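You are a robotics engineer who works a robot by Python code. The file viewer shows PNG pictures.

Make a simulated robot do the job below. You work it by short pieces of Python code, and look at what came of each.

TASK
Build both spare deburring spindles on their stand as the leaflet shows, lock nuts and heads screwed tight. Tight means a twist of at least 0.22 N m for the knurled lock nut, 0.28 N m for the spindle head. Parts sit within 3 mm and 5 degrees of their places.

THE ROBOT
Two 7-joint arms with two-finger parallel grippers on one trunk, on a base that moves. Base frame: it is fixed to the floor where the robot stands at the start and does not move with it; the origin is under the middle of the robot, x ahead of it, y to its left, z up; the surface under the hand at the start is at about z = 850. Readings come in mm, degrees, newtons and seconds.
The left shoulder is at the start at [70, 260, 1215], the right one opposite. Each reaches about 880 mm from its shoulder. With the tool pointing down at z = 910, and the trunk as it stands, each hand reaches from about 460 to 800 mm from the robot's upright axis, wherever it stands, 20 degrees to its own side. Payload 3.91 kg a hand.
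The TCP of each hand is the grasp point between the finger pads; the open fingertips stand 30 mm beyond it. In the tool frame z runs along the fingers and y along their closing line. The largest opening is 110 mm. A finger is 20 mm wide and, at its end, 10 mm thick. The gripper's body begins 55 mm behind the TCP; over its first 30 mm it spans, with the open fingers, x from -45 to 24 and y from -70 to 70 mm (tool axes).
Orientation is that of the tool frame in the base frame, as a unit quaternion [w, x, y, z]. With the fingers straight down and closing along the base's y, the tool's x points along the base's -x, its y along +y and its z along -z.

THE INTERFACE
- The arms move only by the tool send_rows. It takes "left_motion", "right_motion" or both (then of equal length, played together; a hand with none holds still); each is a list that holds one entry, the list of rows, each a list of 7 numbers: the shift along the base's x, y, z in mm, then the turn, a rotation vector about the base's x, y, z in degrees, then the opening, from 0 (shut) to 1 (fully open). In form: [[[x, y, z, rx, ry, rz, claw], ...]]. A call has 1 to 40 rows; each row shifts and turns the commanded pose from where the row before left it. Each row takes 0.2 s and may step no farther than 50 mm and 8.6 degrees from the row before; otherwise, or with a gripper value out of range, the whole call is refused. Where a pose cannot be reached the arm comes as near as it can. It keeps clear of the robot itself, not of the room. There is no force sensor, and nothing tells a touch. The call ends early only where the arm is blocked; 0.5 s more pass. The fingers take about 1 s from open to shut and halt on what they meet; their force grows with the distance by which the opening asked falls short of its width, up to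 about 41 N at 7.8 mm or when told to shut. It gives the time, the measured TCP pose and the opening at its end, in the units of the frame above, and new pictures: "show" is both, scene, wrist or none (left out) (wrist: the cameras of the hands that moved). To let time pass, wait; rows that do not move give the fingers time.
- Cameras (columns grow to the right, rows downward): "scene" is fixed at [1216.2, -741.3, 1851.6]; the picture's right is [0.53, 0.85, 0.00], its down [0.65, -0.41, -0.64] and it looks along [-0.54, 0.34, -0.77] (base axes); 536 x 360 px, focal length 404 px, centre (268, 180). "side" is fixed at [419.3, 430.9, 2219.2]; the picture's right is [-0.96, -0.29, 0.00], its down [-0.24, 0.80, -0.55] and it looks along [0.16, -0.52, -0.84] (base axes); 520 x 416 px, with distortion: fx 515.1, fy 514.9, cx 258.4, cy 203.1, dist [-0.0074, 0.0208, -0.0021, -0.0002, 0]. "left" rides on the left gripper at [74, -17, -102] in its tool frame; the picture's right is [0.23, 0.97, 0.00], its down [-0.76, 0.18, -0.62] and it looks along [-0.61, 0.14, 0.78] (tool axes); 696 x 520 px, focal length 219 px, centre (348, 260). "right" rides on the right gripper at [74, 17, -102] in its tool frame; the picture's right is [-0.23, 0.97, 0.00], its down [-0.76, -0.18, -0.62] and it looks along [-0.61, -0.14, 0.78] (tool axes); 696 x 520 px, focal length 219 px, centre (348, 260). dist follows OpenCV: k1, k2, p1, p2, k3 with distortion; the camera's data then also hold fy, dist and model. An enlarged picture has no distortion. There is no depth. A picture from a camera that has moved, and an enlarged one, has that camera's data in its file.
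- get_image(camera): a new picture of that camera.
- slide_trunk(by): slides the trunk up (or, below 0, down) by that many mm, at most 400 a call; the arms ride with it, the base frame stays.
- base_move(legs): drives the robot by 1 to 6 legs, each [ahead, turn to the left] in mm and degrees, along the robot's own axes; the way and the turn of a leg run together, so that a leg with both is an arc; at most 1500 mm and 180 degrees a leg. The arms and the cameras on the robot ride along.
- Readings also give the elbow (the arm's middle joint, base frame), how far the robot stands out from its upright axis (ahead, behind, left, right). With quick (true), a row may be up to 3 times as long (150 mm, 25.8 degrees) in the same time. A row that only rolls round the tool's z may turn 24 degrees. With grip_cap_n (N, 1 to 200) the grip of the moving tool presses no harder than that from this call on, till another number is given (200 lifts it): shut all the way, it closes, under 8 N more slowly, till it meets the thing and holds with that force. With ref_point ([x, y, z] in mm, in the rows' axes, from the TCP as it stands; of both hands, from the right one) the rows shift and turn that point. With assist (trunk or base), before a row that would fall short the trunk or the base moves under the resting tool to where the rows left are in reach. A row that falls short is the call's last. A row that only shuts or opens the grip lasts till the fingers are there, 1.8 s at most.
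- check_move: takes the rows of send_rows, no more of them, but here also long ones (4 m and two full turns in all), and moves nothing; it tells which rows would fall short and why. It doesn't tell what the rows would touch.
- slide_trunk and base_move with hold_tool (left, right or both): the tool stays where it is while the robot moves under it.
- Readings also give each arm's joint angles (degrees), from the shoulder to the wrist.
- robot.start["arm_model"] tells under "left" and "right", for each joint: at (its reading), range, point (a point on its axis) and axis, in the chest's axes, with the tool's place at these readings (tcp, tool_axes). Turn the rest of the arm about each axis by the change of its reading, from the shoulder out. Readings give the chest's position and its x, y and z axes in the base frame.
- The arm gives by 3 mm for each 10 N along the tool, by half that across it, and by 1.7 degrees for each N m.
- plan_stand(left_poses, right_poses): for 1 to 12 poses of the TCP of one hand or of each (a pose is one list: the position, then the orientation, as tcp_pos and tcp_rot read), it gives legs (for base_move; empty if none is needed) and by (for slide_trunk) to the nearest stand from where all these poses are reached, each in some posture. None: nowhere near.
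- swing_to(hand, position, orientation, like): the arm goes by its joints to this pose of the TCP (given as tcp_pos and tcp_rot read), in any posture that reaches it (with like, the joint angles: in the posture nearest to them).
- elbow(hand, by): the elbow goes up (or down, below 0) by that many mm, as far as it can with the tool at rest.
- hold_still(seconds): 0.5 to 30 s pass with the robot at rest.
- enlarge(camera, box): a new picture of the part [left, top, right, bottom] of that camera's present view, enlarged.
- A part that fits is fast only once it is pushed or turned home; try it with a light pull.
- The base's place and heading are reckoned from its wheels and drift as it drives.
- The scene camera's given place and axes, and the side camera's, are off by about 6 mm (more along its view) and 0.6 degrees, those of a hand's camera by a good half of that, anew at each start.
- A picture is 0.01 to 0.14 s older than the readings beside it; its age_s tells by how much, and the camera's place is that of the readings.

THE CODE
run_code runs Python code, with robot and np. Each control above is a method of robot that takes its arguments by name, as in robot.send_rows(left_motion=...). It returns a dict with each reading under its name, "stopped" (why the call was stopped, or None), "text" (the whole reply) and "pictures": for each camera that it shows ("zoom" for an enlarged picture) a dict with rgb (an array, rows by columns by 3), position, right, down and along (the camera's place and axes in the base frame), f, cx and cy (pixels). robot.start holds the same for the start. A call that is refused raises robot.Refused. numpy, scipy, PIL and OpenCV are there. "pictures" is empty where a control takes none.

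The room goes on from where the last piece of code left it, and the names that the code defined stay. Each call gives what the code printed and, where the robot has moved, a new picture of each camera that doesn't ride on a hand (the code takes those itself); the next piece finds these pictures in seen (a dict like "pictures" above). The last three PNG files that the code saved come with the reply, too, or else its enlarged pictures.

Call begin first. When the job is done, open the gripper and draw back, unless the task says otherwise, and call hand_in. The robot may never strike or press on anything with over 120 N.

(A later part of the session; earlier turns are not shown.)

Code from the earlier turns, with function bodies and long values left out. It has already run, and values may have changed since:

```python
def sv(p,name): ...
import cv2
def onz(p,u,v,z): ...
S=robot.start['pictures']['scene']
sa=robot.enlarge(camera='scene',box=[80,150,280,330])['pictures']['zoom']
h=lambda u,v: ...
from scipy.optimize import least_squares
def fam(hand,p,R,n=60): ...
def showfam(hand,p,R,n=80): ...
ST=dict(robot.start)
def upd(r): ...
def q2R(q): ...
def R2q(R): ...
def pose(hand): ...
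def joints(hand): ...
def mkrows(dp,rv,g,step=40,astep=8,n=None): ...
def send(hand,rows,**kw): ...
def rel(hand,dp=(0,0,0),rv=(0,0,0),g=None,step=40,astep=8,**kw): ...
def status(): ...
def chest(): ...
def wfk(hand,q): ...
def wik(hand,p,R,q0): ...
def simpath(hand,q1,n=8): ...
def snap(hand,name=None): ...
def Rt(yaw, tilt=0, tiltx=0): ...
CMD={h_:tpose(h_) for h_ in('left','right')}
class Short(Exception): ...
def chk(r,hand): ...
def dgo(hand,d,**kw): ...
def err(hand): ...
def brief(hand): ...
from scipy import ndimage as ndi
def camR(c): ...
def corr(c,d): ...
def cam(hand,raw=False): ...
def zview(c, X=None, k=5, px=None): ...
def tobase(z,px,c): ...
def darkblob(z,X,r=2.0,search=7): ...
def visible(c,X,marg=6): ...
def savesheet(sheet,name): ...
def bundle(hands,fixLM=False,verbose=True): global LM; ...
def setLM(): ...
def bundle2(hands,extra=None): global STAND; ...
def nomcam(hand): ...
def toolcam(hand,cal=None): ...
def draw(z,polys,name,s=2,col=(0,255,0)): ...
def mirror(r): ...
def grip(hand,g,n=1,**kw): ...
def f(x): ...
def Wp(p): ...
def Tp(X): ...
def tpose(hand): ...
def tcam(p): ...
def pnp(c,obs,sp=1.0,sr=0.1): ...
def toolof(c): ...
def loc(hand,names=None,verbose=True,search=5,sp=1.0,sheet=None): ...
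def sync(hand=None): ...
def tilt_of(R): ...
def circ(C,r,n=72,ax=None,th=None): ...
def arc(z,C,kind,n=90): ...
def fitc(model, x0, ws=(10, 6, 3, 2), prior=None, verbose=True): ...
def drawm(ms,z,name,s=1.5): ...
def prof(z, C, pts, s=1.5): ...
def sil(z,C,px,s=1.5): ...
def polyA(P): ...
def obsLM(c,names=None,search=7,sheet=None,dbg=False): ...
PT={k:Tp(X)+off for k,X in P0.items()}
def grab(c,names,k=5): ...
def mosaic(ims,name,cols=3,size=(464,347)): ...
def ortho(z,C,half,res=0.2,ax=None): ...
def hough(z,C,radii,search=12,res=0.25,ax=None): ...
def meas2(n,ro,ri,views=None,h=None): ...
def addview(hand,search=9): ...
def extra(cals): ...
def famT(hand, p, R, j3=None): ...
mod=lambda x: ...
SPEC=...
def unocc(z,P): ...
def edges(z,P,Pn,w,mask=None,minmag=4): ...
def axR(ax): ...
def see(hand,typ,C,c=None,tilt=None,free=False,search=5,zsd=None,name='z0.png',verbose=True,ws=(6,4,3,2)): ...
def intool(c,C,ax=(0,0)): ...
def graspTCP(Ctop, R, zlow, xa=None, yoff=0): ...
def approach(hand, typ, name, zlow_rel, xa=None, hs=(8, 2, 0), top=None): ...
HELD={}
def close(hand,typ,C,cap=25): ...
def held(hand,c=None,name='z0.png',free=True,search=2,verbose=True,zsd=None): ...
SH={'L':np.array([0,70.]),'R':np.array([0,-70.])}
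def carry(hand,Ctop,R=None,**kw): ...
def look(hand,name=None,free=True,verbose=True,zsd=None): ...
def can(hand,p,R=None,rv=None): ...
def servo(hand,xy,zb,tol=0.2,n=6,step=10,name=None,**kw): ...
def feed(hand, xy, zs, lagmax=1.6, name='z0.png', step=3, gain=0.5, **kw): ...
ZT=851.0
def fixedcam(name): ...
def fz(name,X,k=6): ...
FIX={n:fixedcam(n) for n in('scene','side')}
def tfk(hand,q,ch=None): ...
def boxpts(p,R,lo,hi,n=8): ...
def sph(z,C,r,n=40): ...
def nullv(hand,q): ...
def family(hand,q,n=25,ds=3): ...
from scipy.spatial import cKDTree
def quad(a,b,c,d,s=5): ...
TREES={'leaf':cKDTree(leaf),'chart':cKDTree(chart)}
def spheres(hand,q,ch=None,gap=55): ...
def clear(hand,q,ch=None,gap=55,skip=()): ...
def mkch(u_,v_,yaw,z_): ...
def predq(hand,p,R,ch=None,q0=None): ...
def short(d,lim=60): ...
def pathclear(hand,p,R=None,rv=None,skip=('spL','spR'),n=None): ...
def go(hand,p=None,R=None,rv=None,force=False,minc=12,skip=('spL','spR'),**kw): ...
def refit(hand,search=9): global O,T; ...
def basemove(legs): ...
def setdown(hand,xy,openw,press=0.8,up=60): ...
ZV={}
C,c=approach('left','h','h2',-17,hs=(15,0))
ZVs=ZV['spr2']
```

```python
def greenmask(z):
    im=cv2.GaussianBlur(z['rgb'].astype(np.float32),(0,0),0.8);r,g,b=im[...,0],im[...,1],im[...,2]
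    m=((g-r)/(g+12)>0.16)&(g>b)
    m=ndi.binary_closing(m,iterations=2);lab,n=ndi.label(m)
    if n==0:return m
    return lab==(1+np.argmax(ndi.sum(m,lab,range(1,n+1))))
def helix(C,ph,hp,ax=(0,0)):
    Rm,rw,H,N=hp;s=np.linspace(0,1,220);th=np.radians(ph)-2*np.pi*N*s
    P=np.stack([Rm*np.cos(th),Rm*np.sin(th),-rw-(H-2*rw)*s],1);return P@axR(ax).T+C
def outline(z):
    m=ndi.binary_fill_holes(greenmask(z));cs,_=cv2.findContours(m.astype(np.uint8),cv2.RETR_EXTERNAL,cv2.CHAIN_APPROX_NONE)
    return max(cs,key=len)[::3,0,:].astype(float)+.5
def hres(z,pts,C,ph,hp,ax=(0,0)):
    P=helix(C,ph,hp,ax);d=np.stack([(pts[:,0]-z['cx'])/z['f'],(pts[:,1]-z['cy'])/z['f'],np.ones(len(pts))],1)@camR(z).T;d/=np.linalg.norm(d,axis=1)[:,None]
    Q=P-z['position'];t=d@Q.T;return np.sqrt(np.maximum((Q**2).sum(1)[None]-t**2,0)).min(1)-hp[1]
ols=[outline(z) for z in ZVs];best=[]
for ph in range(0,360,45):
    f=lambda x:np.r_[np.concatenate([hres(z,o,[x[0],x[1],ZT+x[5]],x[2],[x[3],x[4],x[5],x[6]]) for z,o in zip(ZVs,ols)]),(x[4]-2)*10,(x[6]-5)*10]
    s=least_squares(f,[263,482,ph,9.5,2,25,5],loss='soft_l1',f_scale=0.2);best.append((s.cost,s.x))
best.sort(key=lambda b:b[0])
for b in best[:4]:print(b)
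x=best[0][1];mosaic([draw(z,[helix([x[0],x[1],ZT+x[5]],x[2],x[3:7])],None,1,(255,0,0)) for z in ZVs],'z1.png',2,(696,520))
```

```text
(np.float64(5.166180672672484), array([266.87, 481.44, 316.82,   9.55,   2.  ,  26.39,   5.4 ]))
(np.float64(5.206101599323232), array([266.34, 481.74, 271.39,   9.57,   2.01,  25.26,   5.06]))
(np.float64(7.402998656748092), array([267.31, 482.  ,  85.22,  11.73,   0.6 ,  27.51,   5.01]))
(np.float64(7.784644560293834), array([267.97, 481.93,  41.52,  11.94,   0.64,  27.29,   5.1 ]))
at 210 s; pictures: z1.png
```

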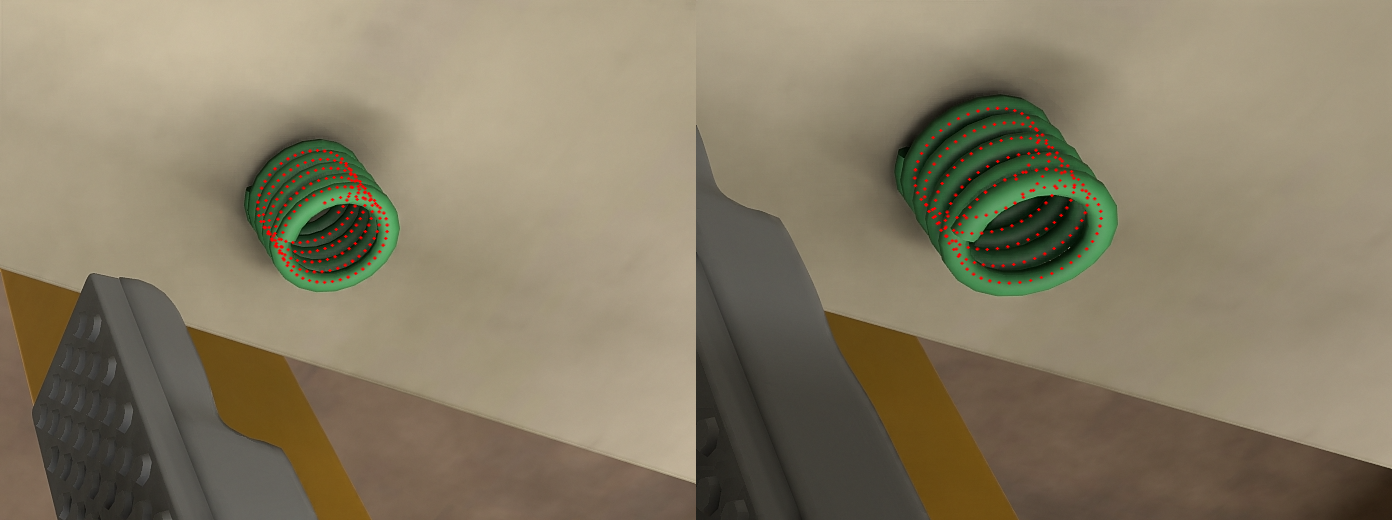

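```python
HP=[9.55,2.0,26.0,5.0];SPEC['spr']=dict(h=26,ro=11.6)
_see=see
def see(hand,typ,C,c=None,tilt=None,free=False,search=5,zsd=None,name='z0.png',verbose=True,**kw):
    if typ!='spr':return _see(hand,typ,C,c=c,tilt=tilt,free=free,search=search,zsd=zsd,name=name,verbose=verbose,**kw)
    c=c or cam(hand);C=np.array(C,float);ax=np.zeros(2) if tilt is None else np.array(tilt,float)
    z=zview(c,C-[0,0,12],5.5);z['fing']=(*toolof(c),ST[hand+'_finger_gap']);pts=outline(z)
    d=np.stack([(pts[:,0]-z['cx'])/z['f'],(pts[:,1]-z['cy'])/z['f'],np.ones(len(pts))],1)@camR(z).T;d/=np.linalg.norm(d,axis=1)[:,None]
    P=z['position']+d*np.linalg.norm(C-[0,0,13]-z['position']);ok=np.ones(len(P),bool)
    for s_ in(z['right'],-z['right'],z['down'],-z['down']):ok&=unocc(z,P+0.8*s_)
    ok&=(pts[:,0]>3)&(pts[:,0]<692)&(pts[:,1]>3)&(pts[:,1]<516);pts=pts[ok];best=[]
    for ph in range(0,360,60):
        f=lambda x:np.r_[hres(z,pts,x[:3],x[3],HP,x[4:6] if free else ax),(x[2]-C[2])/(zsd or 3)*0.5,(x[4:6]-ax)*0.4]
        s=least_squares(f,[*C,ph,*ax],loss='cauchy',f_scale=0.25);best.append((s.cost,s.x,s.fun))
    best.sort(key=lambda b:b[0]);_,x,r_=best[0];fitc.q=(np.abs(r_)<0.25).mean();a=x[4:6] if free else ax
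    if verbose:print('spring',x.round(2),'inl',round(fitc.q,2),len(pts))
    see.im=draw(z,[helix(x[:3],x[3],HP,a)],name,1.5 if name else 1,(255,0,0));see.z=z
    return x[:3],a,c
PT['spr2']=np.array([266.6,481.6,877])
grip('left',42/110)
go('left',[20,300,1150],Rt(0));go('left',[150,420,1220],Rt(-30,0))
basemove([[180,0]]);refit('right')
go('left',[350,450,1200],Rt(-30,-10));sync('left')
R=Rt(-30,-20);p=graspTCP(PT['spr2'],R,859);print(p)
go('left',p+[60,-15,150],R);brief('left');print(short(clear('left',joints('left')),80))
C,ax,c=see('left','spr',PT['spr2']);sv(c,'l.png')
```

```text
base [-238.  117. 1337.] -0.0
loc ['s1', 's2', 's3', 'w1', 'w2', 'w3', 'w4'] shift [ 2.27 -0.21  0.34] [ 0.07 -0.03 -0.07] res 0.038
[270.51 479.34 890.33]
  near: {'rail': (33, 'body', np.float64(1.0))}
left cmd [ 330.5  464.3 1040.3] err [ 0.07 -1.48 -0.86] [ 0.24 -0.05 -0.16] gap 42.0 q [ 104.   20. -139.   70.  -73.   32.  -76.] elb [ 198.  483. 1400.] chest z 1338.2
{'leaf': (40, 'body'), 'rail': (33, 'body'), 'post': (76, 'fing')}
spring [260.58 483.11 874.93 241.87   0.     0.  ] inl 0.78 128
at 220 s; pictures: scene, side, z0.png, l.png
```

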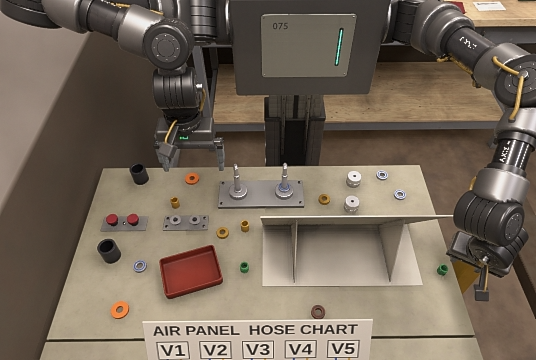

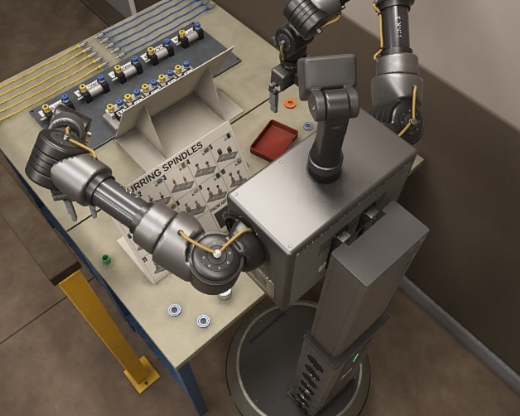

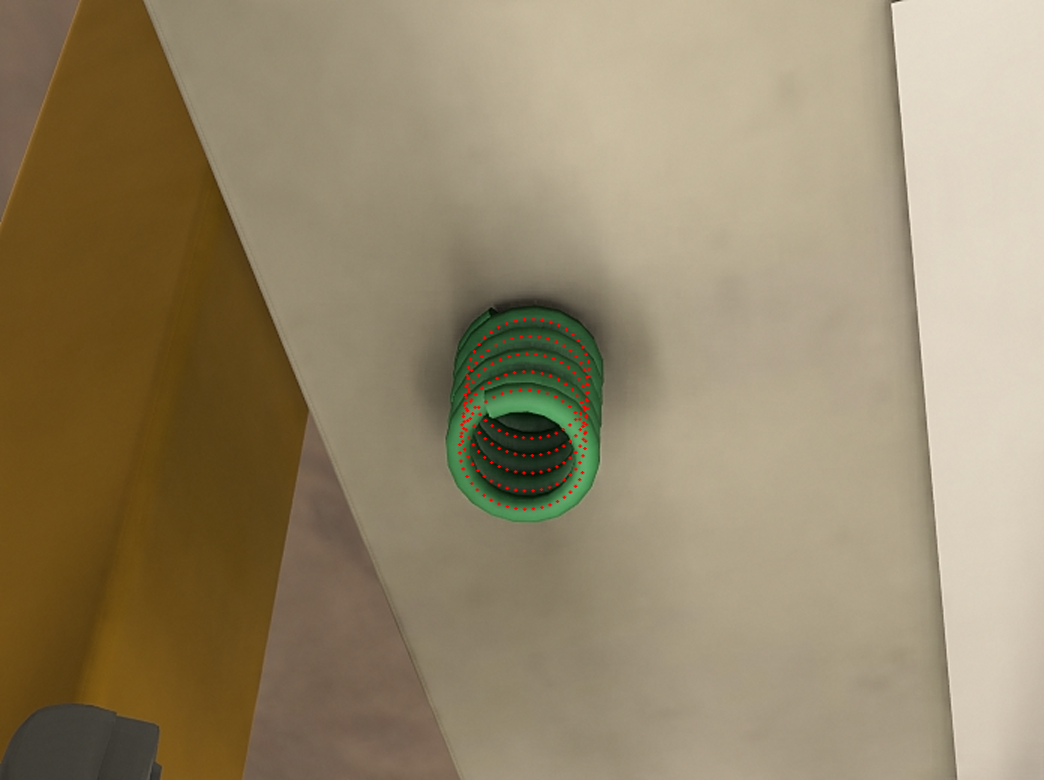

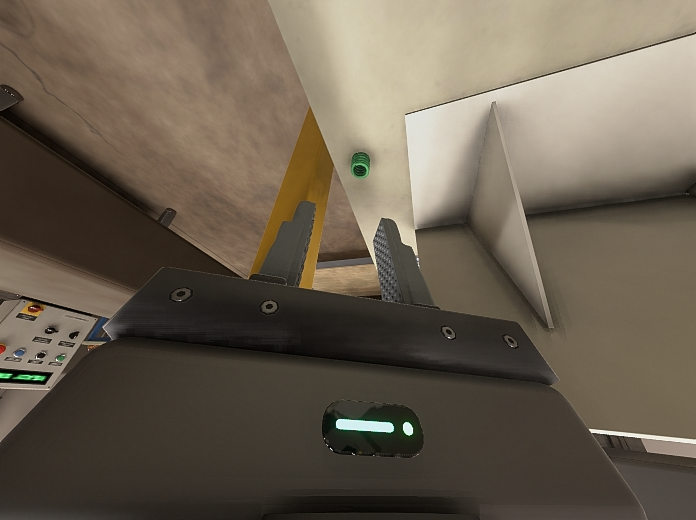

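```python
print('leaf corner',onz(c,405,114,854))
PT['spr2']=C*[1,1,0]+[0,0,877];p=graspTCP(PT['spr2'],R,859)
go('left',p+[25,-8,70]);brief('left');print(short(clear('left',joints('left'),gap=42),80))
go('left',p+[3,0,28]);brief('left');print(short(clear('left',joints('left'),gap=42),80))
C,ax,c=see('left','spr',PT['spr2']);sv(c,'l.png');PT['spr2']=C
sv(fz('scene',np.array([260,480,1050.]),3),'z1.png')
```

```text
leaf corner [302.51 423.68 854.  ]
  near: {'leaf': (31, 'body', np.float64(0.67)), 'rail': (19, 'body', np.float64(1.0))}
left cmd [289.5 472.8 960.3] err [-0.58 -0.01 -0.56] [ 0.12  0.06 -0.13] gap 42.0 q [  95.   25. -134.   77.  -69.   21.  -71.] elb [ 193.  515. 1349.] chest z 1341.1
{'leaf': (32, 'body'), 'rail': (19, 'body'), 'post': (47, 'fing')}
  near: {'leaf': (19, 'j6', np.float64(1.0)), 'rail': (19, 'body', np.float64(1.0)), 'post': (30, 'body', np.float64(1.0))}
left cmd [267.5 480.8 918.3] err [ 0.81 -0.1  -1.06] [ 0.24 -0.05 -0.16] gap 42.0 q [  89.   28. -130.   77.  -69.   14.  -71.] elb [ 187.  535. 1315.] chest z 1340.8
{'leaf': (18, 'j6'), 'rail': (20, 'body'), 'post': (30, 'body')}
spring [262.55 481.39 874.92 239.6    0.     0.  ] inl 0.73 228
at 222 s; pictures: scene, side, z0.png, l.png, z1.png
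```

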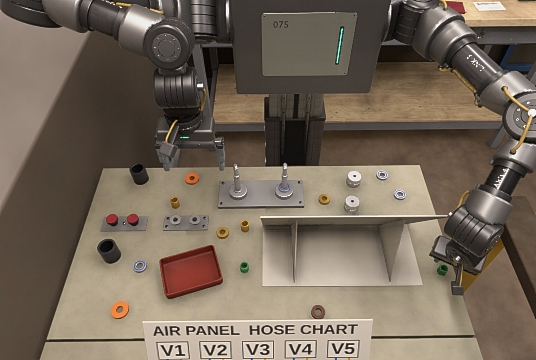

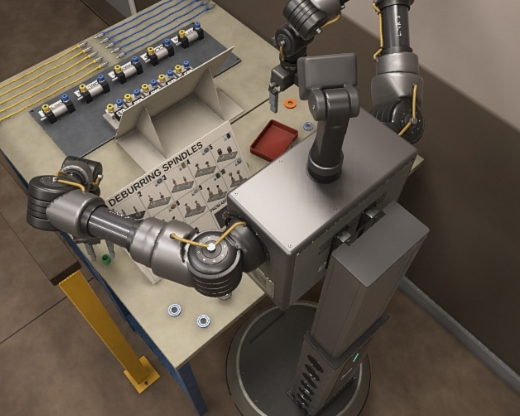

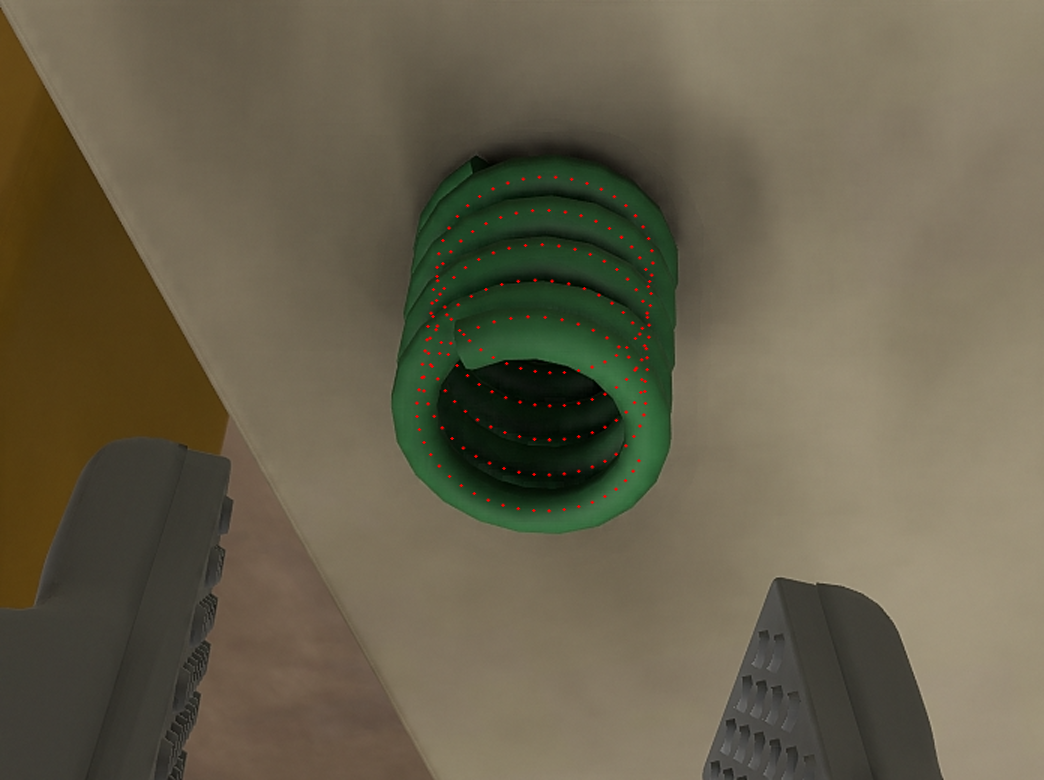

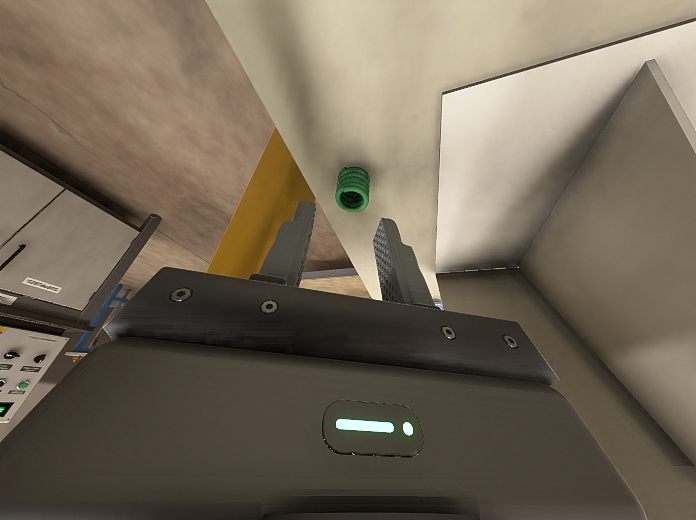

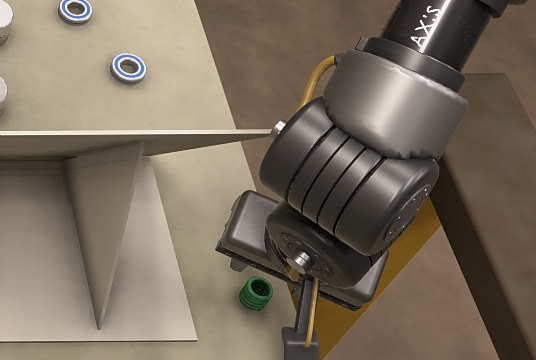

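```python
C,c=approach('left','spr','spr2',-17,xa=4,hs=(10,0));print(short(clear('left',joints('left'),gap=42),80))
close('left','spr',C,15)
dgo('left',[6,-2,20],step=10);held('left');brief('left')
```

```text
h 10 off [ 1.39 -1.14  1.36] part [262.15 482.93 874.67] q 0.69
 h 0 off [ 0.8   0.84 -0.29] part [262.02 483.16 875.65] q 0.74
{'leaf': (25, 'j5'), 'rail': (37, 'body'), 'post': (32, 'body')}
closed gap 22.3 in tool [ 8.66 -1.42  3.2 ] tilt [ 6.3 15. ] q 0.73
held top [265.73 481.87 894.02] tilt [-0.82 -3.12] in tool [-2.7   0.85 16.63] slip [-11.36   2.27  13.42] q 0.62 gap 22.3
left cmd [273.6 477.5 909.7] err [-0.42 -0.66 -0.31] [ 0.12  0.06 -0.13] gap 22.3 q [  87.   26. -130.   74.  -69.   15.  -73.] elb [ 188.  522. 1308.] chest z 1340.7
at 227 s; pictures: scene, side, z0.png
```

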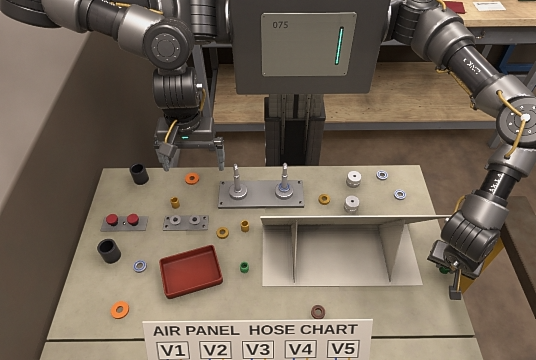

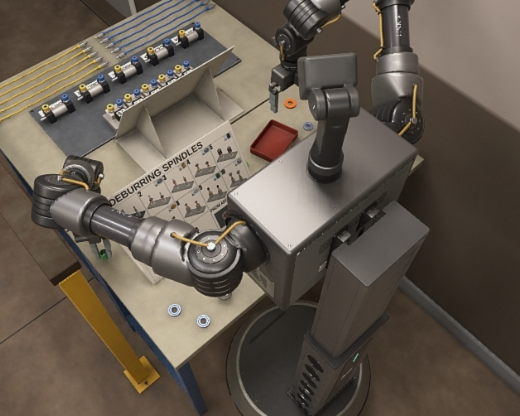

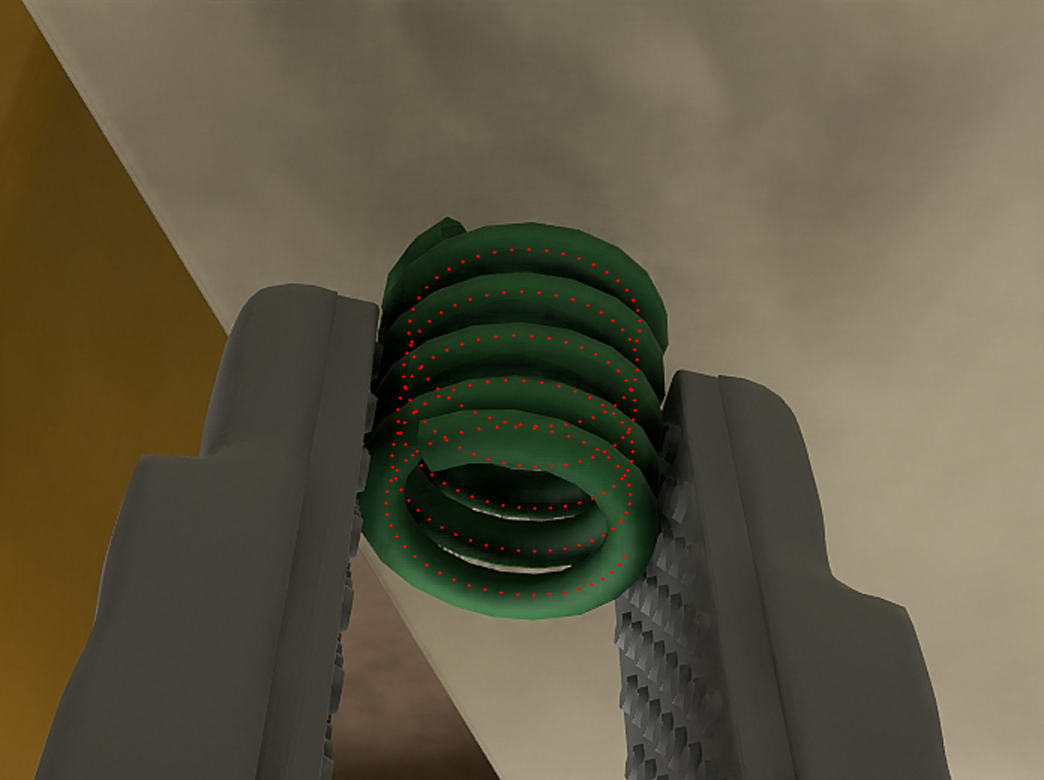

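```python
C,ax,c=see('left','spr',[267,481,895],name='z1.png');HELD['left']=('spr',*intool(c,C));print(HELD['left'])
go('left',p+[25,-12,70]);go('left',p+[65,-22,150]);go('left',[350,450,1210]);
basemove([[-180,0]])
go('left',[60,440,1150]);sync('left')
go('left',[-40,470,1000]);brief('left')
C,ax,c=see('left','spr',toolof(cam('left'))[0]+CMD['left'][1]@HELD['left'][1],name='z1.png');print(intool(c,C))
```

```text
spring [266.31 481.67 893.82 238.05   0.     0.  ] inl 0.76 146
('spr', array([-2.07,  0.74, 16.61]), array([-0.35, -0.  , -0.94]))
  near: {'leaf': (28, 'j6', np.float64(0.5)), 'rail': (23, 'body', np.float64(0.5))}
  near: {'leaf': (31, 'body', np.float64(0.33)), 'rail': (27, 'body', np.float64(0.33))}
base [-412.  117. 1341.] 0.2
left cmd [ -40.  470. 1000.] err [-2.27 -0.    1.17] [ 0.1  -0.02 -0.04] gap 22.3 q [ 104.   39. -134.  120.  -68.    6.  -45.] elb [ -34.  599. 1399.] chest z 1342.0
spring [-48.33 473.41 984.36 238.71   0.     0.  ] inl 0.82 136
(array([-1.18,  0.51, 17.82]), array([-0.34, -0.01, -0.94]))
at 236 s; pictures: scene, side, z1.png
```

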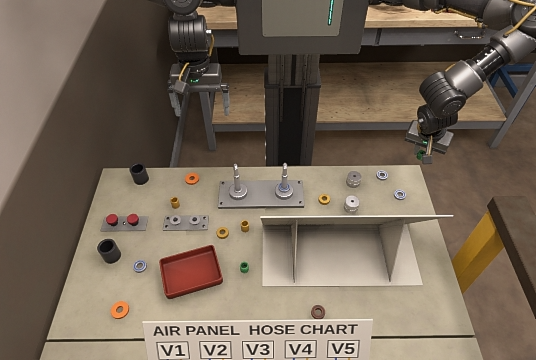

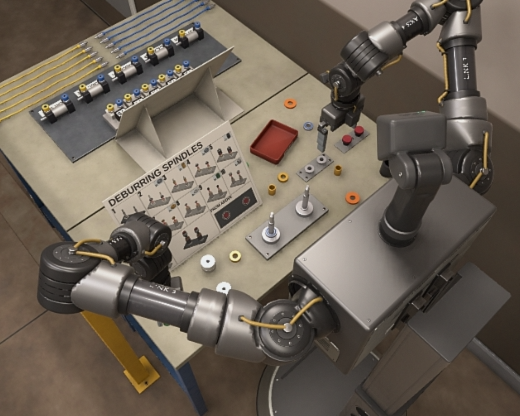

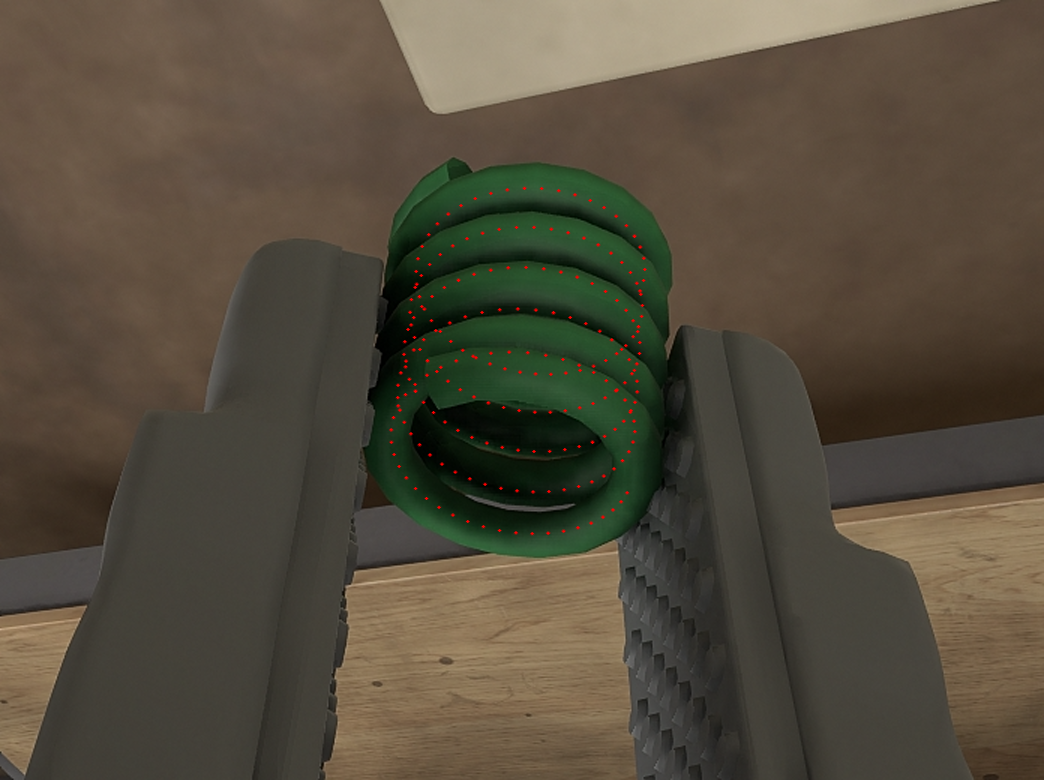

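```python
go('left',[-50,210,1000]);refit('left')
SPEC['spr']['h']=24
PT['spr2']=setdown('left',[-60,205],42);SPEC['spr']['h']=26
ZV={}
for p_,R_ in[([-40,220,1000],Rt(0)),([-60,200,1000],Rt(90)),([-40,270,1000],Rt(70))]:
    go('left',p_,R_);c=loc('left');grab(c,['spr2'],6)
mosaic(ZV['spr2'],'z1.png',3,(560,418))
```

```text
loc ['s4'] shift [-2.11  0.17  0.78] [-0. -0.  0.] res 0.0
refit failed
set down at [-58.5 203.  874.7] q 0.78
loc ['s1', 's2', 's4'] shift [-1.5   0.84 -0.62] [-0.21 -0.08  0.06] res 0.018
loc ['s4'] shift [-1.58 -0.21 -0.14] [ 0.01 -0.08 -0.01] res 0.001
loc ['s4'] shift [-1.58  0.07 -0.03] [-0.   -0.09  0.01] res 0.001
at 248 s; pictures: scene, side, z0.png, z1.png
```

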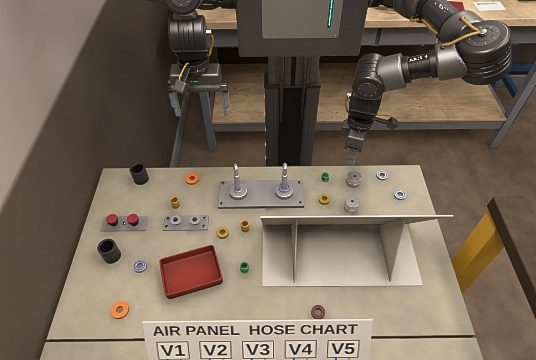

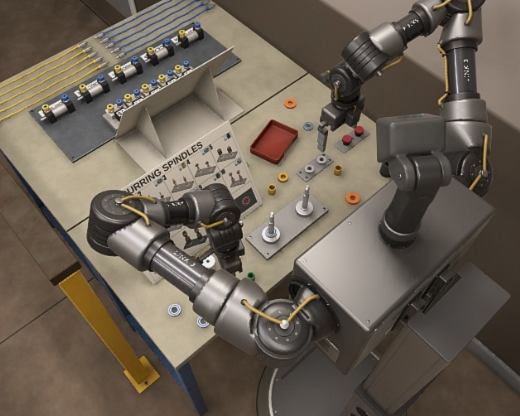

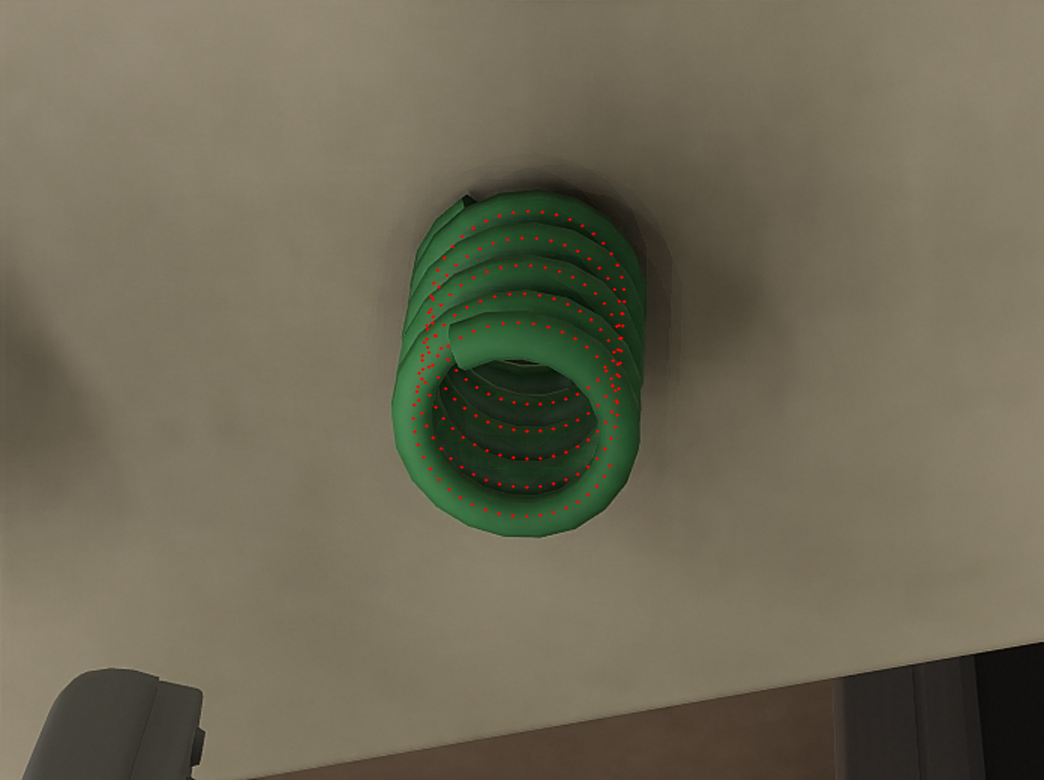

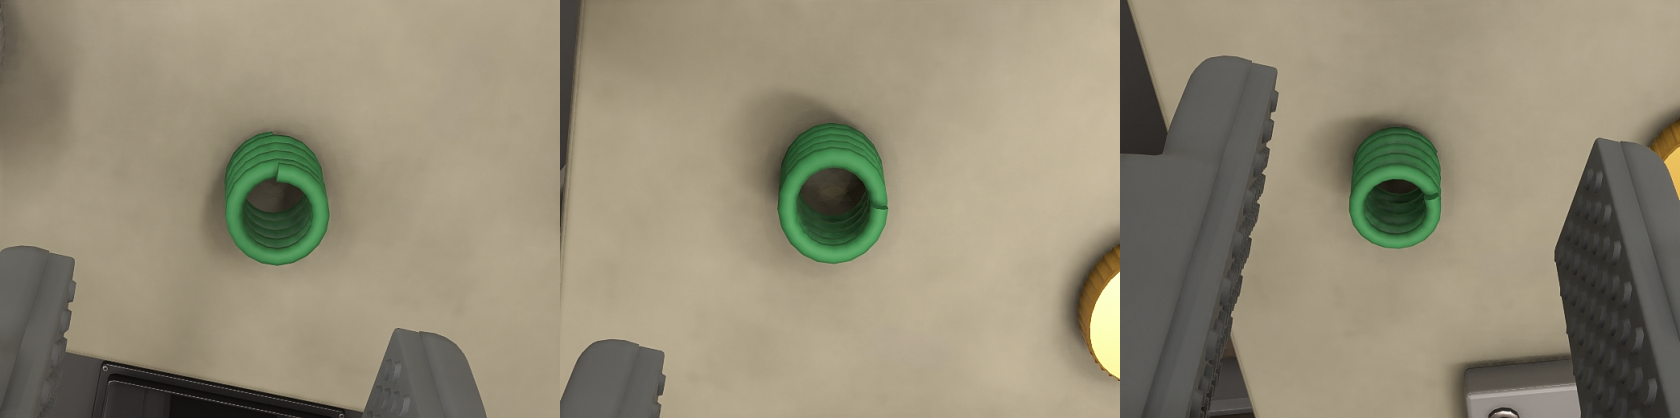

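```python
def helix(C,ph,hp,ax=(0,0)):
    Rm,rw,H,N,e=hp;s=np.linspace(0,1,220);th=np.radians(ph)-2*np.pi*N*s;t=np.clip((s*N-e)/(N-2*e),0,1)
    P=np.stack([Rm*np.cos(th),Rm*np.sin(th),-rw-(H-2*rw)*t],1);return P@axR(ax).T+C
zs=ZV['spr2']+[see.z];ols=[outline(z) for z in zs]
f=lambda x:np.concatenate([hres(z,o,[x[0]+x[6+2*i],x[1]+x[7+2*i],ZT+x[4]],x[2],[x[3],x[14],x[4],5,x[5]]) for i,(z,o) in enumerate(zip(zs,ols))]+[x[6:14]*0.3,[(x[14]-2)*5]])
s=least_squares(f,[-60,204,-5,9.55,25,0.5]+[0]*8+[2],loss='cauchy',f_scale=0.15);x=s.x;print(x,np.median(abs(s.fun)))
HP=[x[3],x[14],x[4],5,x[5]];PT['spr2']=np.array([x[0],x[1],ZT+x[4]]);SPEC['spr']['h']=round(x[4],1)
mosaic([draw(z,[helix([x[0]+x[6+2*i],x[1]+x[7+2*i],ZT+x[4]],x[2],HP)],None,1,(255,0,0)) for i,z in enumerate(zs)],'z1.png',2,(560,418))
Sc=FIX['scene'];tray=[onz(Sc,*(tobase(sa,h(*px),S)+.5),876) for px in[(453,436),(674,377),(709,517),(485,588)]];print(np.round(tray))
TREES['tray']=cKDTree(quad(*tray))
go('left',[-30,330,1100],Rt(0))
for yaw in(0,-30,-60,-90):
    R=Rt(yaw,28);p=graspTCP(PT['b1'],R,852.5);q=predq('right',p,R)
    print(yaw,None if q is None else (q.round(0),short(clear('right',q),90)))
```

```text
[-60.06 202.62  -1.4    9.52  25.03   0.49  -0.22   0.22   0.07  -0.2    0.04   0.21   2.99  -0.23   2.  ] 0.05648921129883444
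[[ 230. -272.  876.]
 [ 186. -127.  876.]
 [ 290.  -97.  876.]
 [ 336. -235.  876.]]
0 (array([ 63.,  48., -87.,  68., -39., -17., -79.]), {'tray': (9, 'fing'), 'wall': (54, 'elbow')})
-30 (array([ 64.,  42., -86.,  67., -49., -33., -46.]), {'tray': (15, 'fing'), 'wall': (85, 'elbow')})
-60 (array([ 67.,  30., -87.,  51., -64., -37., -15.]), {'tray': (28, 'fing')})
-90 None
at 250 s; pictures: scene, side, z1.png
```

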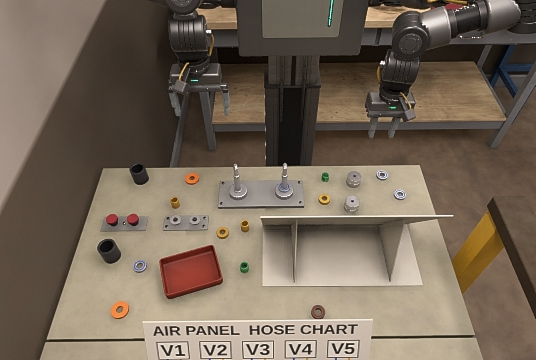

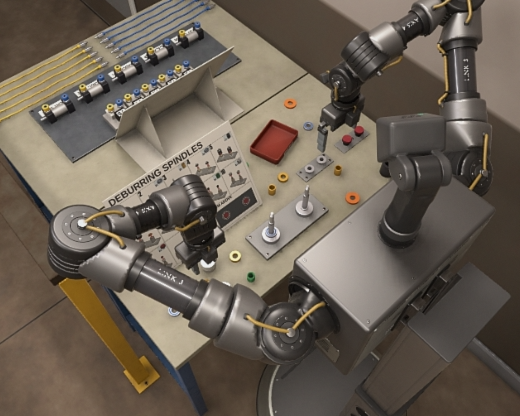

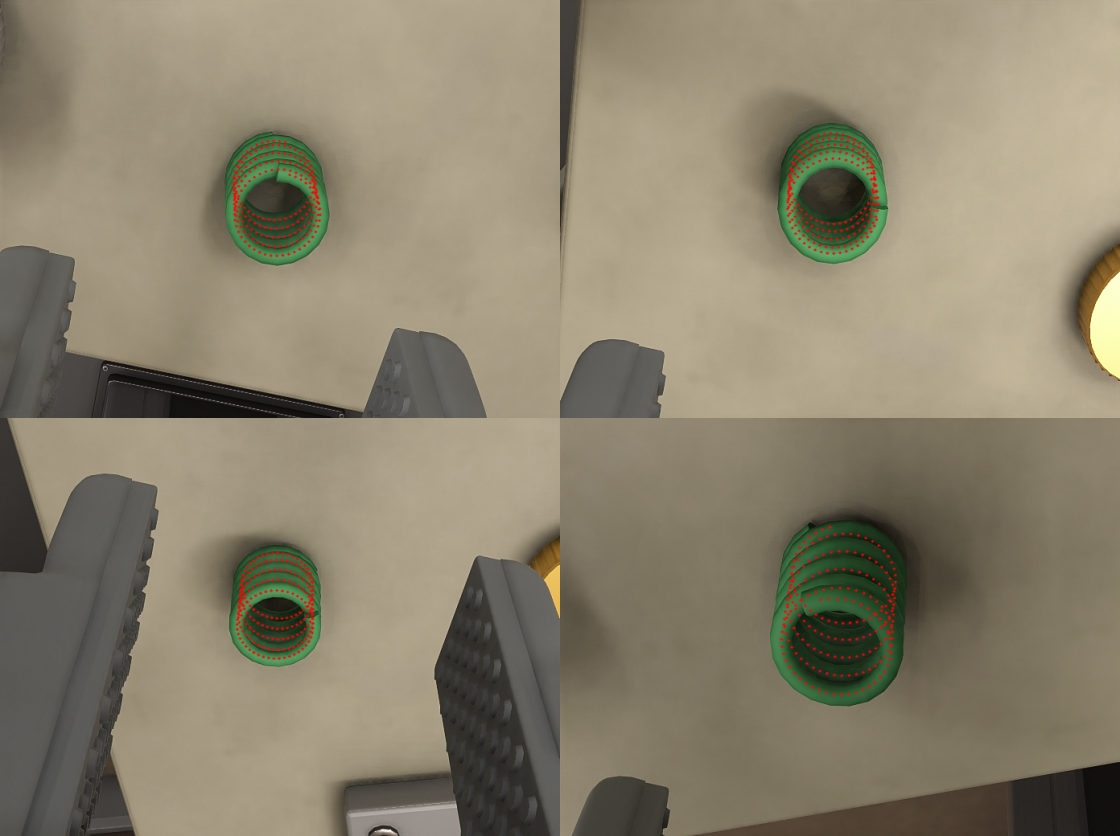

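```python
ZV={}
go('right',[60,-190,1080],Rt(-20),g=52/110);sync('right');refit('right')
go('right',[130,-260,1020],Rt(-30,15));brief('right')
c=loc('right');grab(c,['sl2','pad1','pad2','b1','sl1'],5);sv(c,'r.png')
R=Rt(-50,28);p=graspTCP(PT['b1'],R,852.5)
go('right',p+[-10,10,50],R);brief('right')
C,ax,c=see('right','b',PT['b1'],search=8);PT['b1']=C;sv(c,'r2.png')
```

```text
loc ['s1', 's2', 's3', 'w1', 'w2', 'w3', 's4', 'w4'] shift [-0.73 -1.03  0.03] [ 0.03  0.02 -0.  ] res 0.029
right cmd [ 130. -260. 1020.] err [ 0.56 -1.58 -0.23] [0.04 0.2  0.1 ] gap 51.8 q [ 102.   45. -123.  104.  -64.  -12.   -3.] elb [ -59. -394. 1383.] chest z 1335.2
loc ['w1', 'w4'] shift [-0.89  0.94  1.06] [-0.1   0.   -0.05] res 0.003
not visible sl2
not visible sl1
right cmd [ 225.8 -309.9  933.4] err [ 1.42  1.07 -0.45] [-0.08  0.32  0.24] gap 51.8 q [  88.   32. -124.   72.  -57.  -20.    3.] elb [ -10. -325. 1304.] chest z 1336.1
fit [ 241.38 -329.15  860.78] inl 0.91 med 0.1
at 254 s; pictures: scene, side, r.png, z0.png, r2.png
```

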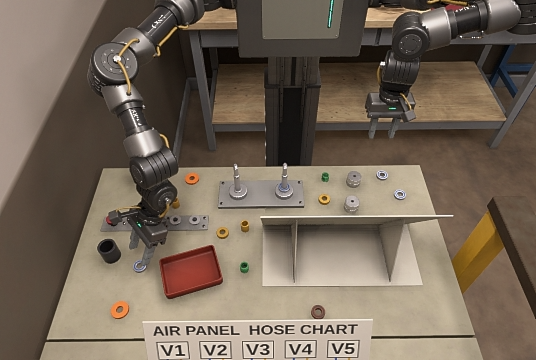

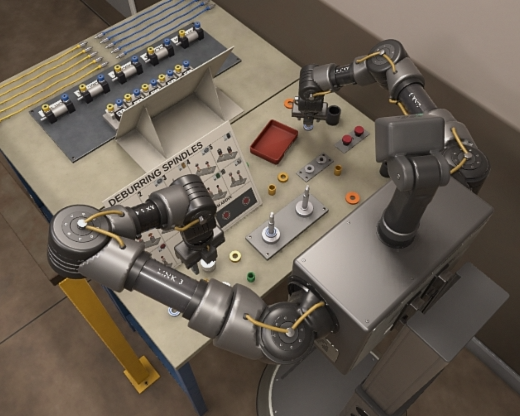

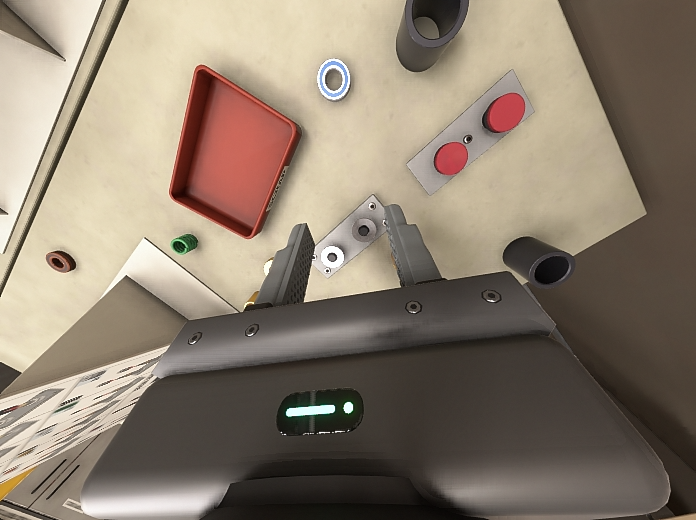

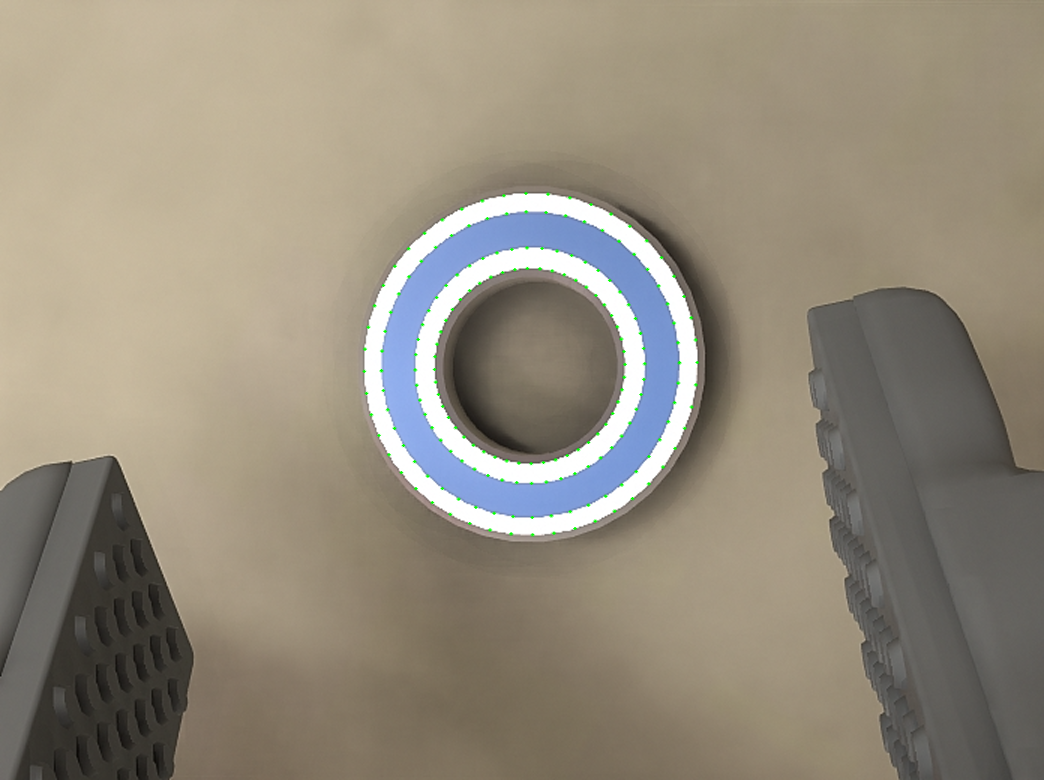

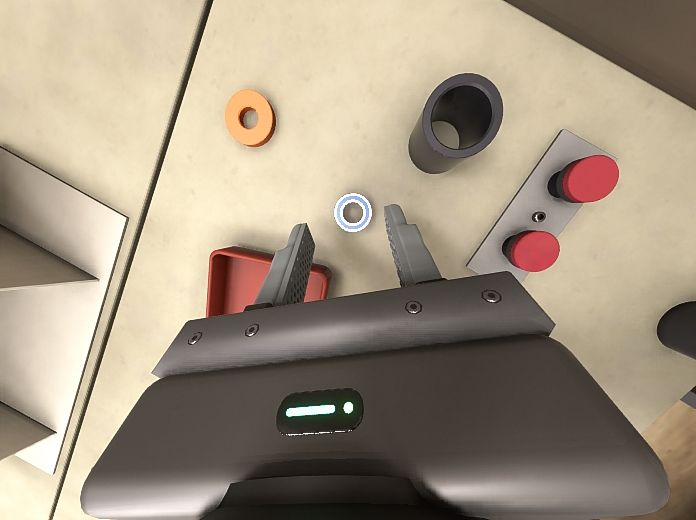

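```python
grab(c,['sl2','pad1','pad2','or2'],4)
C,c=approach('right','b','b1',-8.5,hs=(12,3,0))
close('right','b',C,25)
dgo('right',[-5,5,60],step=15);held('right',name=None)
carry('right',[100,-200,1020],Rt(-30,28));brief('right')
carry('right',[0,-70,1025],Rt(0,28));brief('right')
servo('right',SH['R'],1001,name='z0.png',n=3);brief('right');print(can('right',CMD['right'][0]-[0,0,118]))
```

```text
not visible pad2
  near: {'tray': (30, 'fing', np.float64(1.0))}
 h 12 off [-0.66 -0.72  1.02] part [ 241.14 -330.06  860.49] q 0.92
 h 3 off [-0.05  0.19  0.4 ] part [ 239.47 -328.97  860.99] q 0.92
 h 0 off [ 0.4  -0.16 -0.08] part [ 240.86 -328.44  860.9 ] q 0.94
closed gap 33.4 in tool [-2.87 -0.04 23.84] tilt [-0.1 -0.1] q 0.92
held top [ 235.24 -324.11  920.35] tilt [-0.1  -0.03] in tool [-2.87 -0.04 23.83] slip [ 0.   -0.   -0.01] q 0.88 gap 33.4
right cmd [  92.5 -195.7 1042.4] err [-0.02  1.14  0.48] [-0.01  0.19 -0.43] gap 33.4 q [ 105.   33. -125.  123.  -74.  -29.   29.] elb [ -20. -329. 1401.] chest z 1334.0
NOT MOVED: right hand would fall short: row 5 (row 5: joint 3, 4 at its end (1 is at the shoulder); short by 6.0 mm and 1.0 degrees; the last pose is in reach with the trunk moved by 50.0 mm; with assist the robot looks for a place from which the rows are in reach)
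Traceback (most recent call last):
  File "code64", line 7, in <module>
    carry('right',[0,-70,1025],Rt(0,28));brief('right')
    ~~~~~^^^^^^^^^^^^^^^^^^^^^^^^^^^^^^^
  File "code33", line 5, in carry
    go(hand,np.array(Ctop,float)-R@HELD[hand][1],R,**kw)
    ~~^^^^^^^^^^^^^^^^^^^^^^^^^^^^^^^^^^^^^^^^^^^^^^^^^^
  File "code48", line 22, in go
    if 'every row is in reach' not in t: print('NOT MOVED:',t);raise Short()
                                                               ^^^^^^^^^^^^^
Short
at 262 s; pictures: scene, side, 1188_zoom.png, 1191_zoom.png, 1195_zoom.png
```

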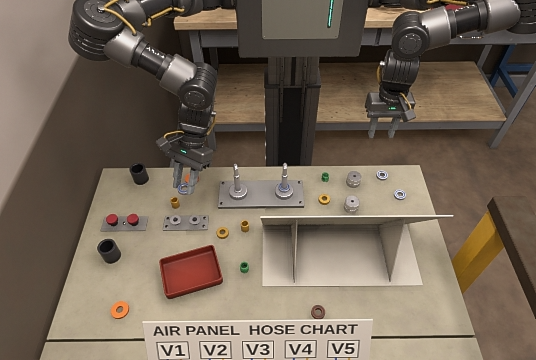

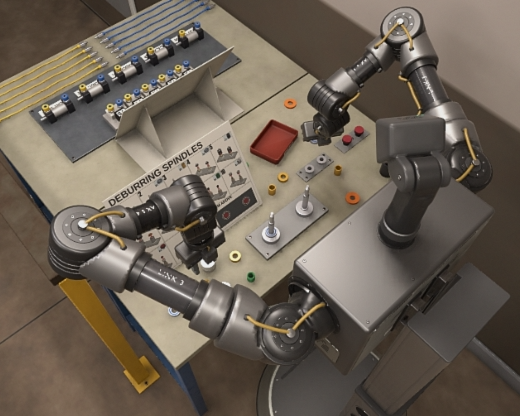

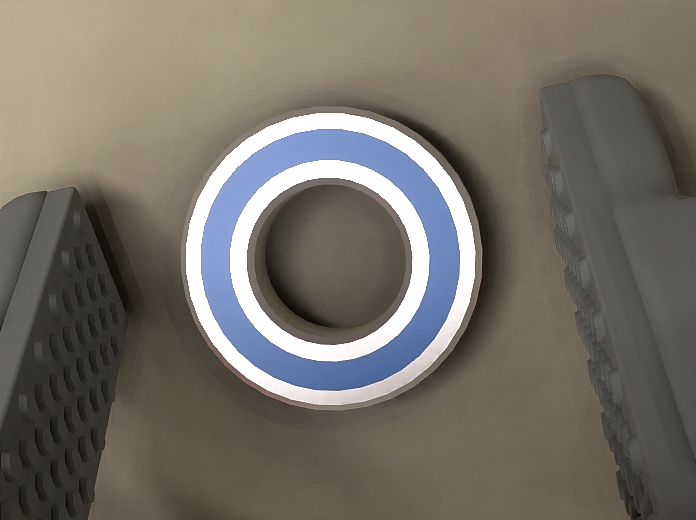

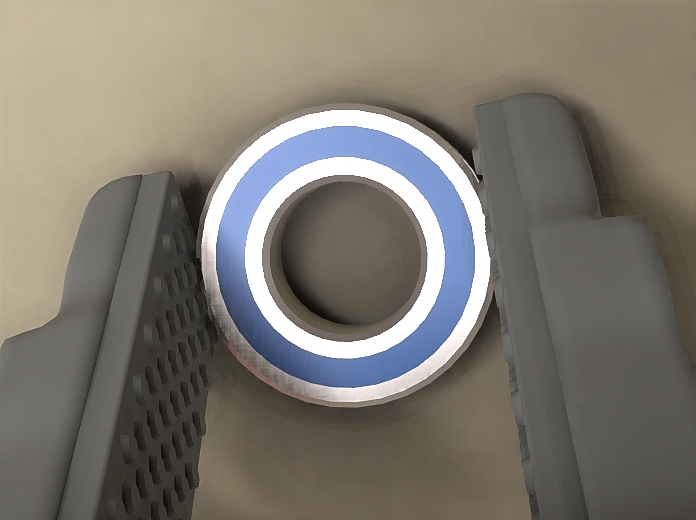

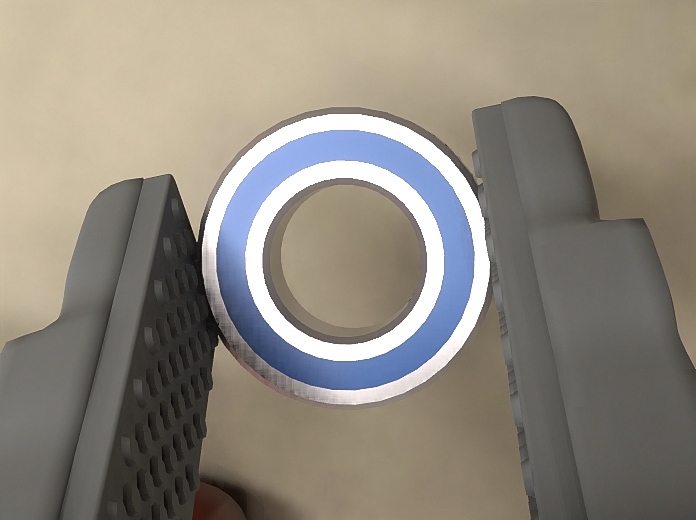

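```python
def trunk(by):
    upd(robot.slide_trunk(by=by));sync();print('chest z',ST['chest position'][2])
trunk(70)
carry('right',[90,-190,1030],Rt(-30,28))
carry('right',[0,-70,1025],Rt(0,28));brief('right')
servo('right',SH['R'],1001,name='z0.png',n=3);brief('right');print(can('right',CMD['right'][0]-[0,0,118]))
```

```text
chest z 1403.3
right cmd [  -8.7  -70.  1047.4] err [-1.93 -1.56  0.28] [ 0.05  0.06 -0.12] gap 0.2 q [  94.   10. -134.  138.  -75.  -51.   40.] elb [  32. -189. 1412.] chest z 1408.3
 bottom [   0.1   -69.3  1009.04] tilt [ 0.8 -0.6] tool [-2.87 -0.04 23.83] q 0.01 lm s1s3w1w2w3s4w4 cmd-true [ 1.83  1.05 -0.44] gap 0.2
 bottom [  0.75 -69.94 996.18] tilt [ 1.  -0.7] tool [-2.87 -0.04 23.83] q 0.03 lm s1s3w1w2w3s4 cmd-true [ 1.31  1.11 -0.79] gap 0.2
 bottom [  -0.68  -70.19 1006.67] tilt [ 0.8 -0.3] tool [-2.87 -0.04 23.83] q 0.02 lm s1s3w1w2w3s4w4 cmd-true [2.02 1.25 0.18] gap 0.2
right cmd [  -6.   -67.5 1031.1] err [-2.2  -2.35 -0.52] [ 0.08 -0.05 -0.11] gap 0.2 q [  91.   11. -133.  134.  -73.  -52.   36.] elb [  32. -196. 1394.] chest z 1408.2
every row is in reach
at 270 s; pictures: scene, side, z0.png
```

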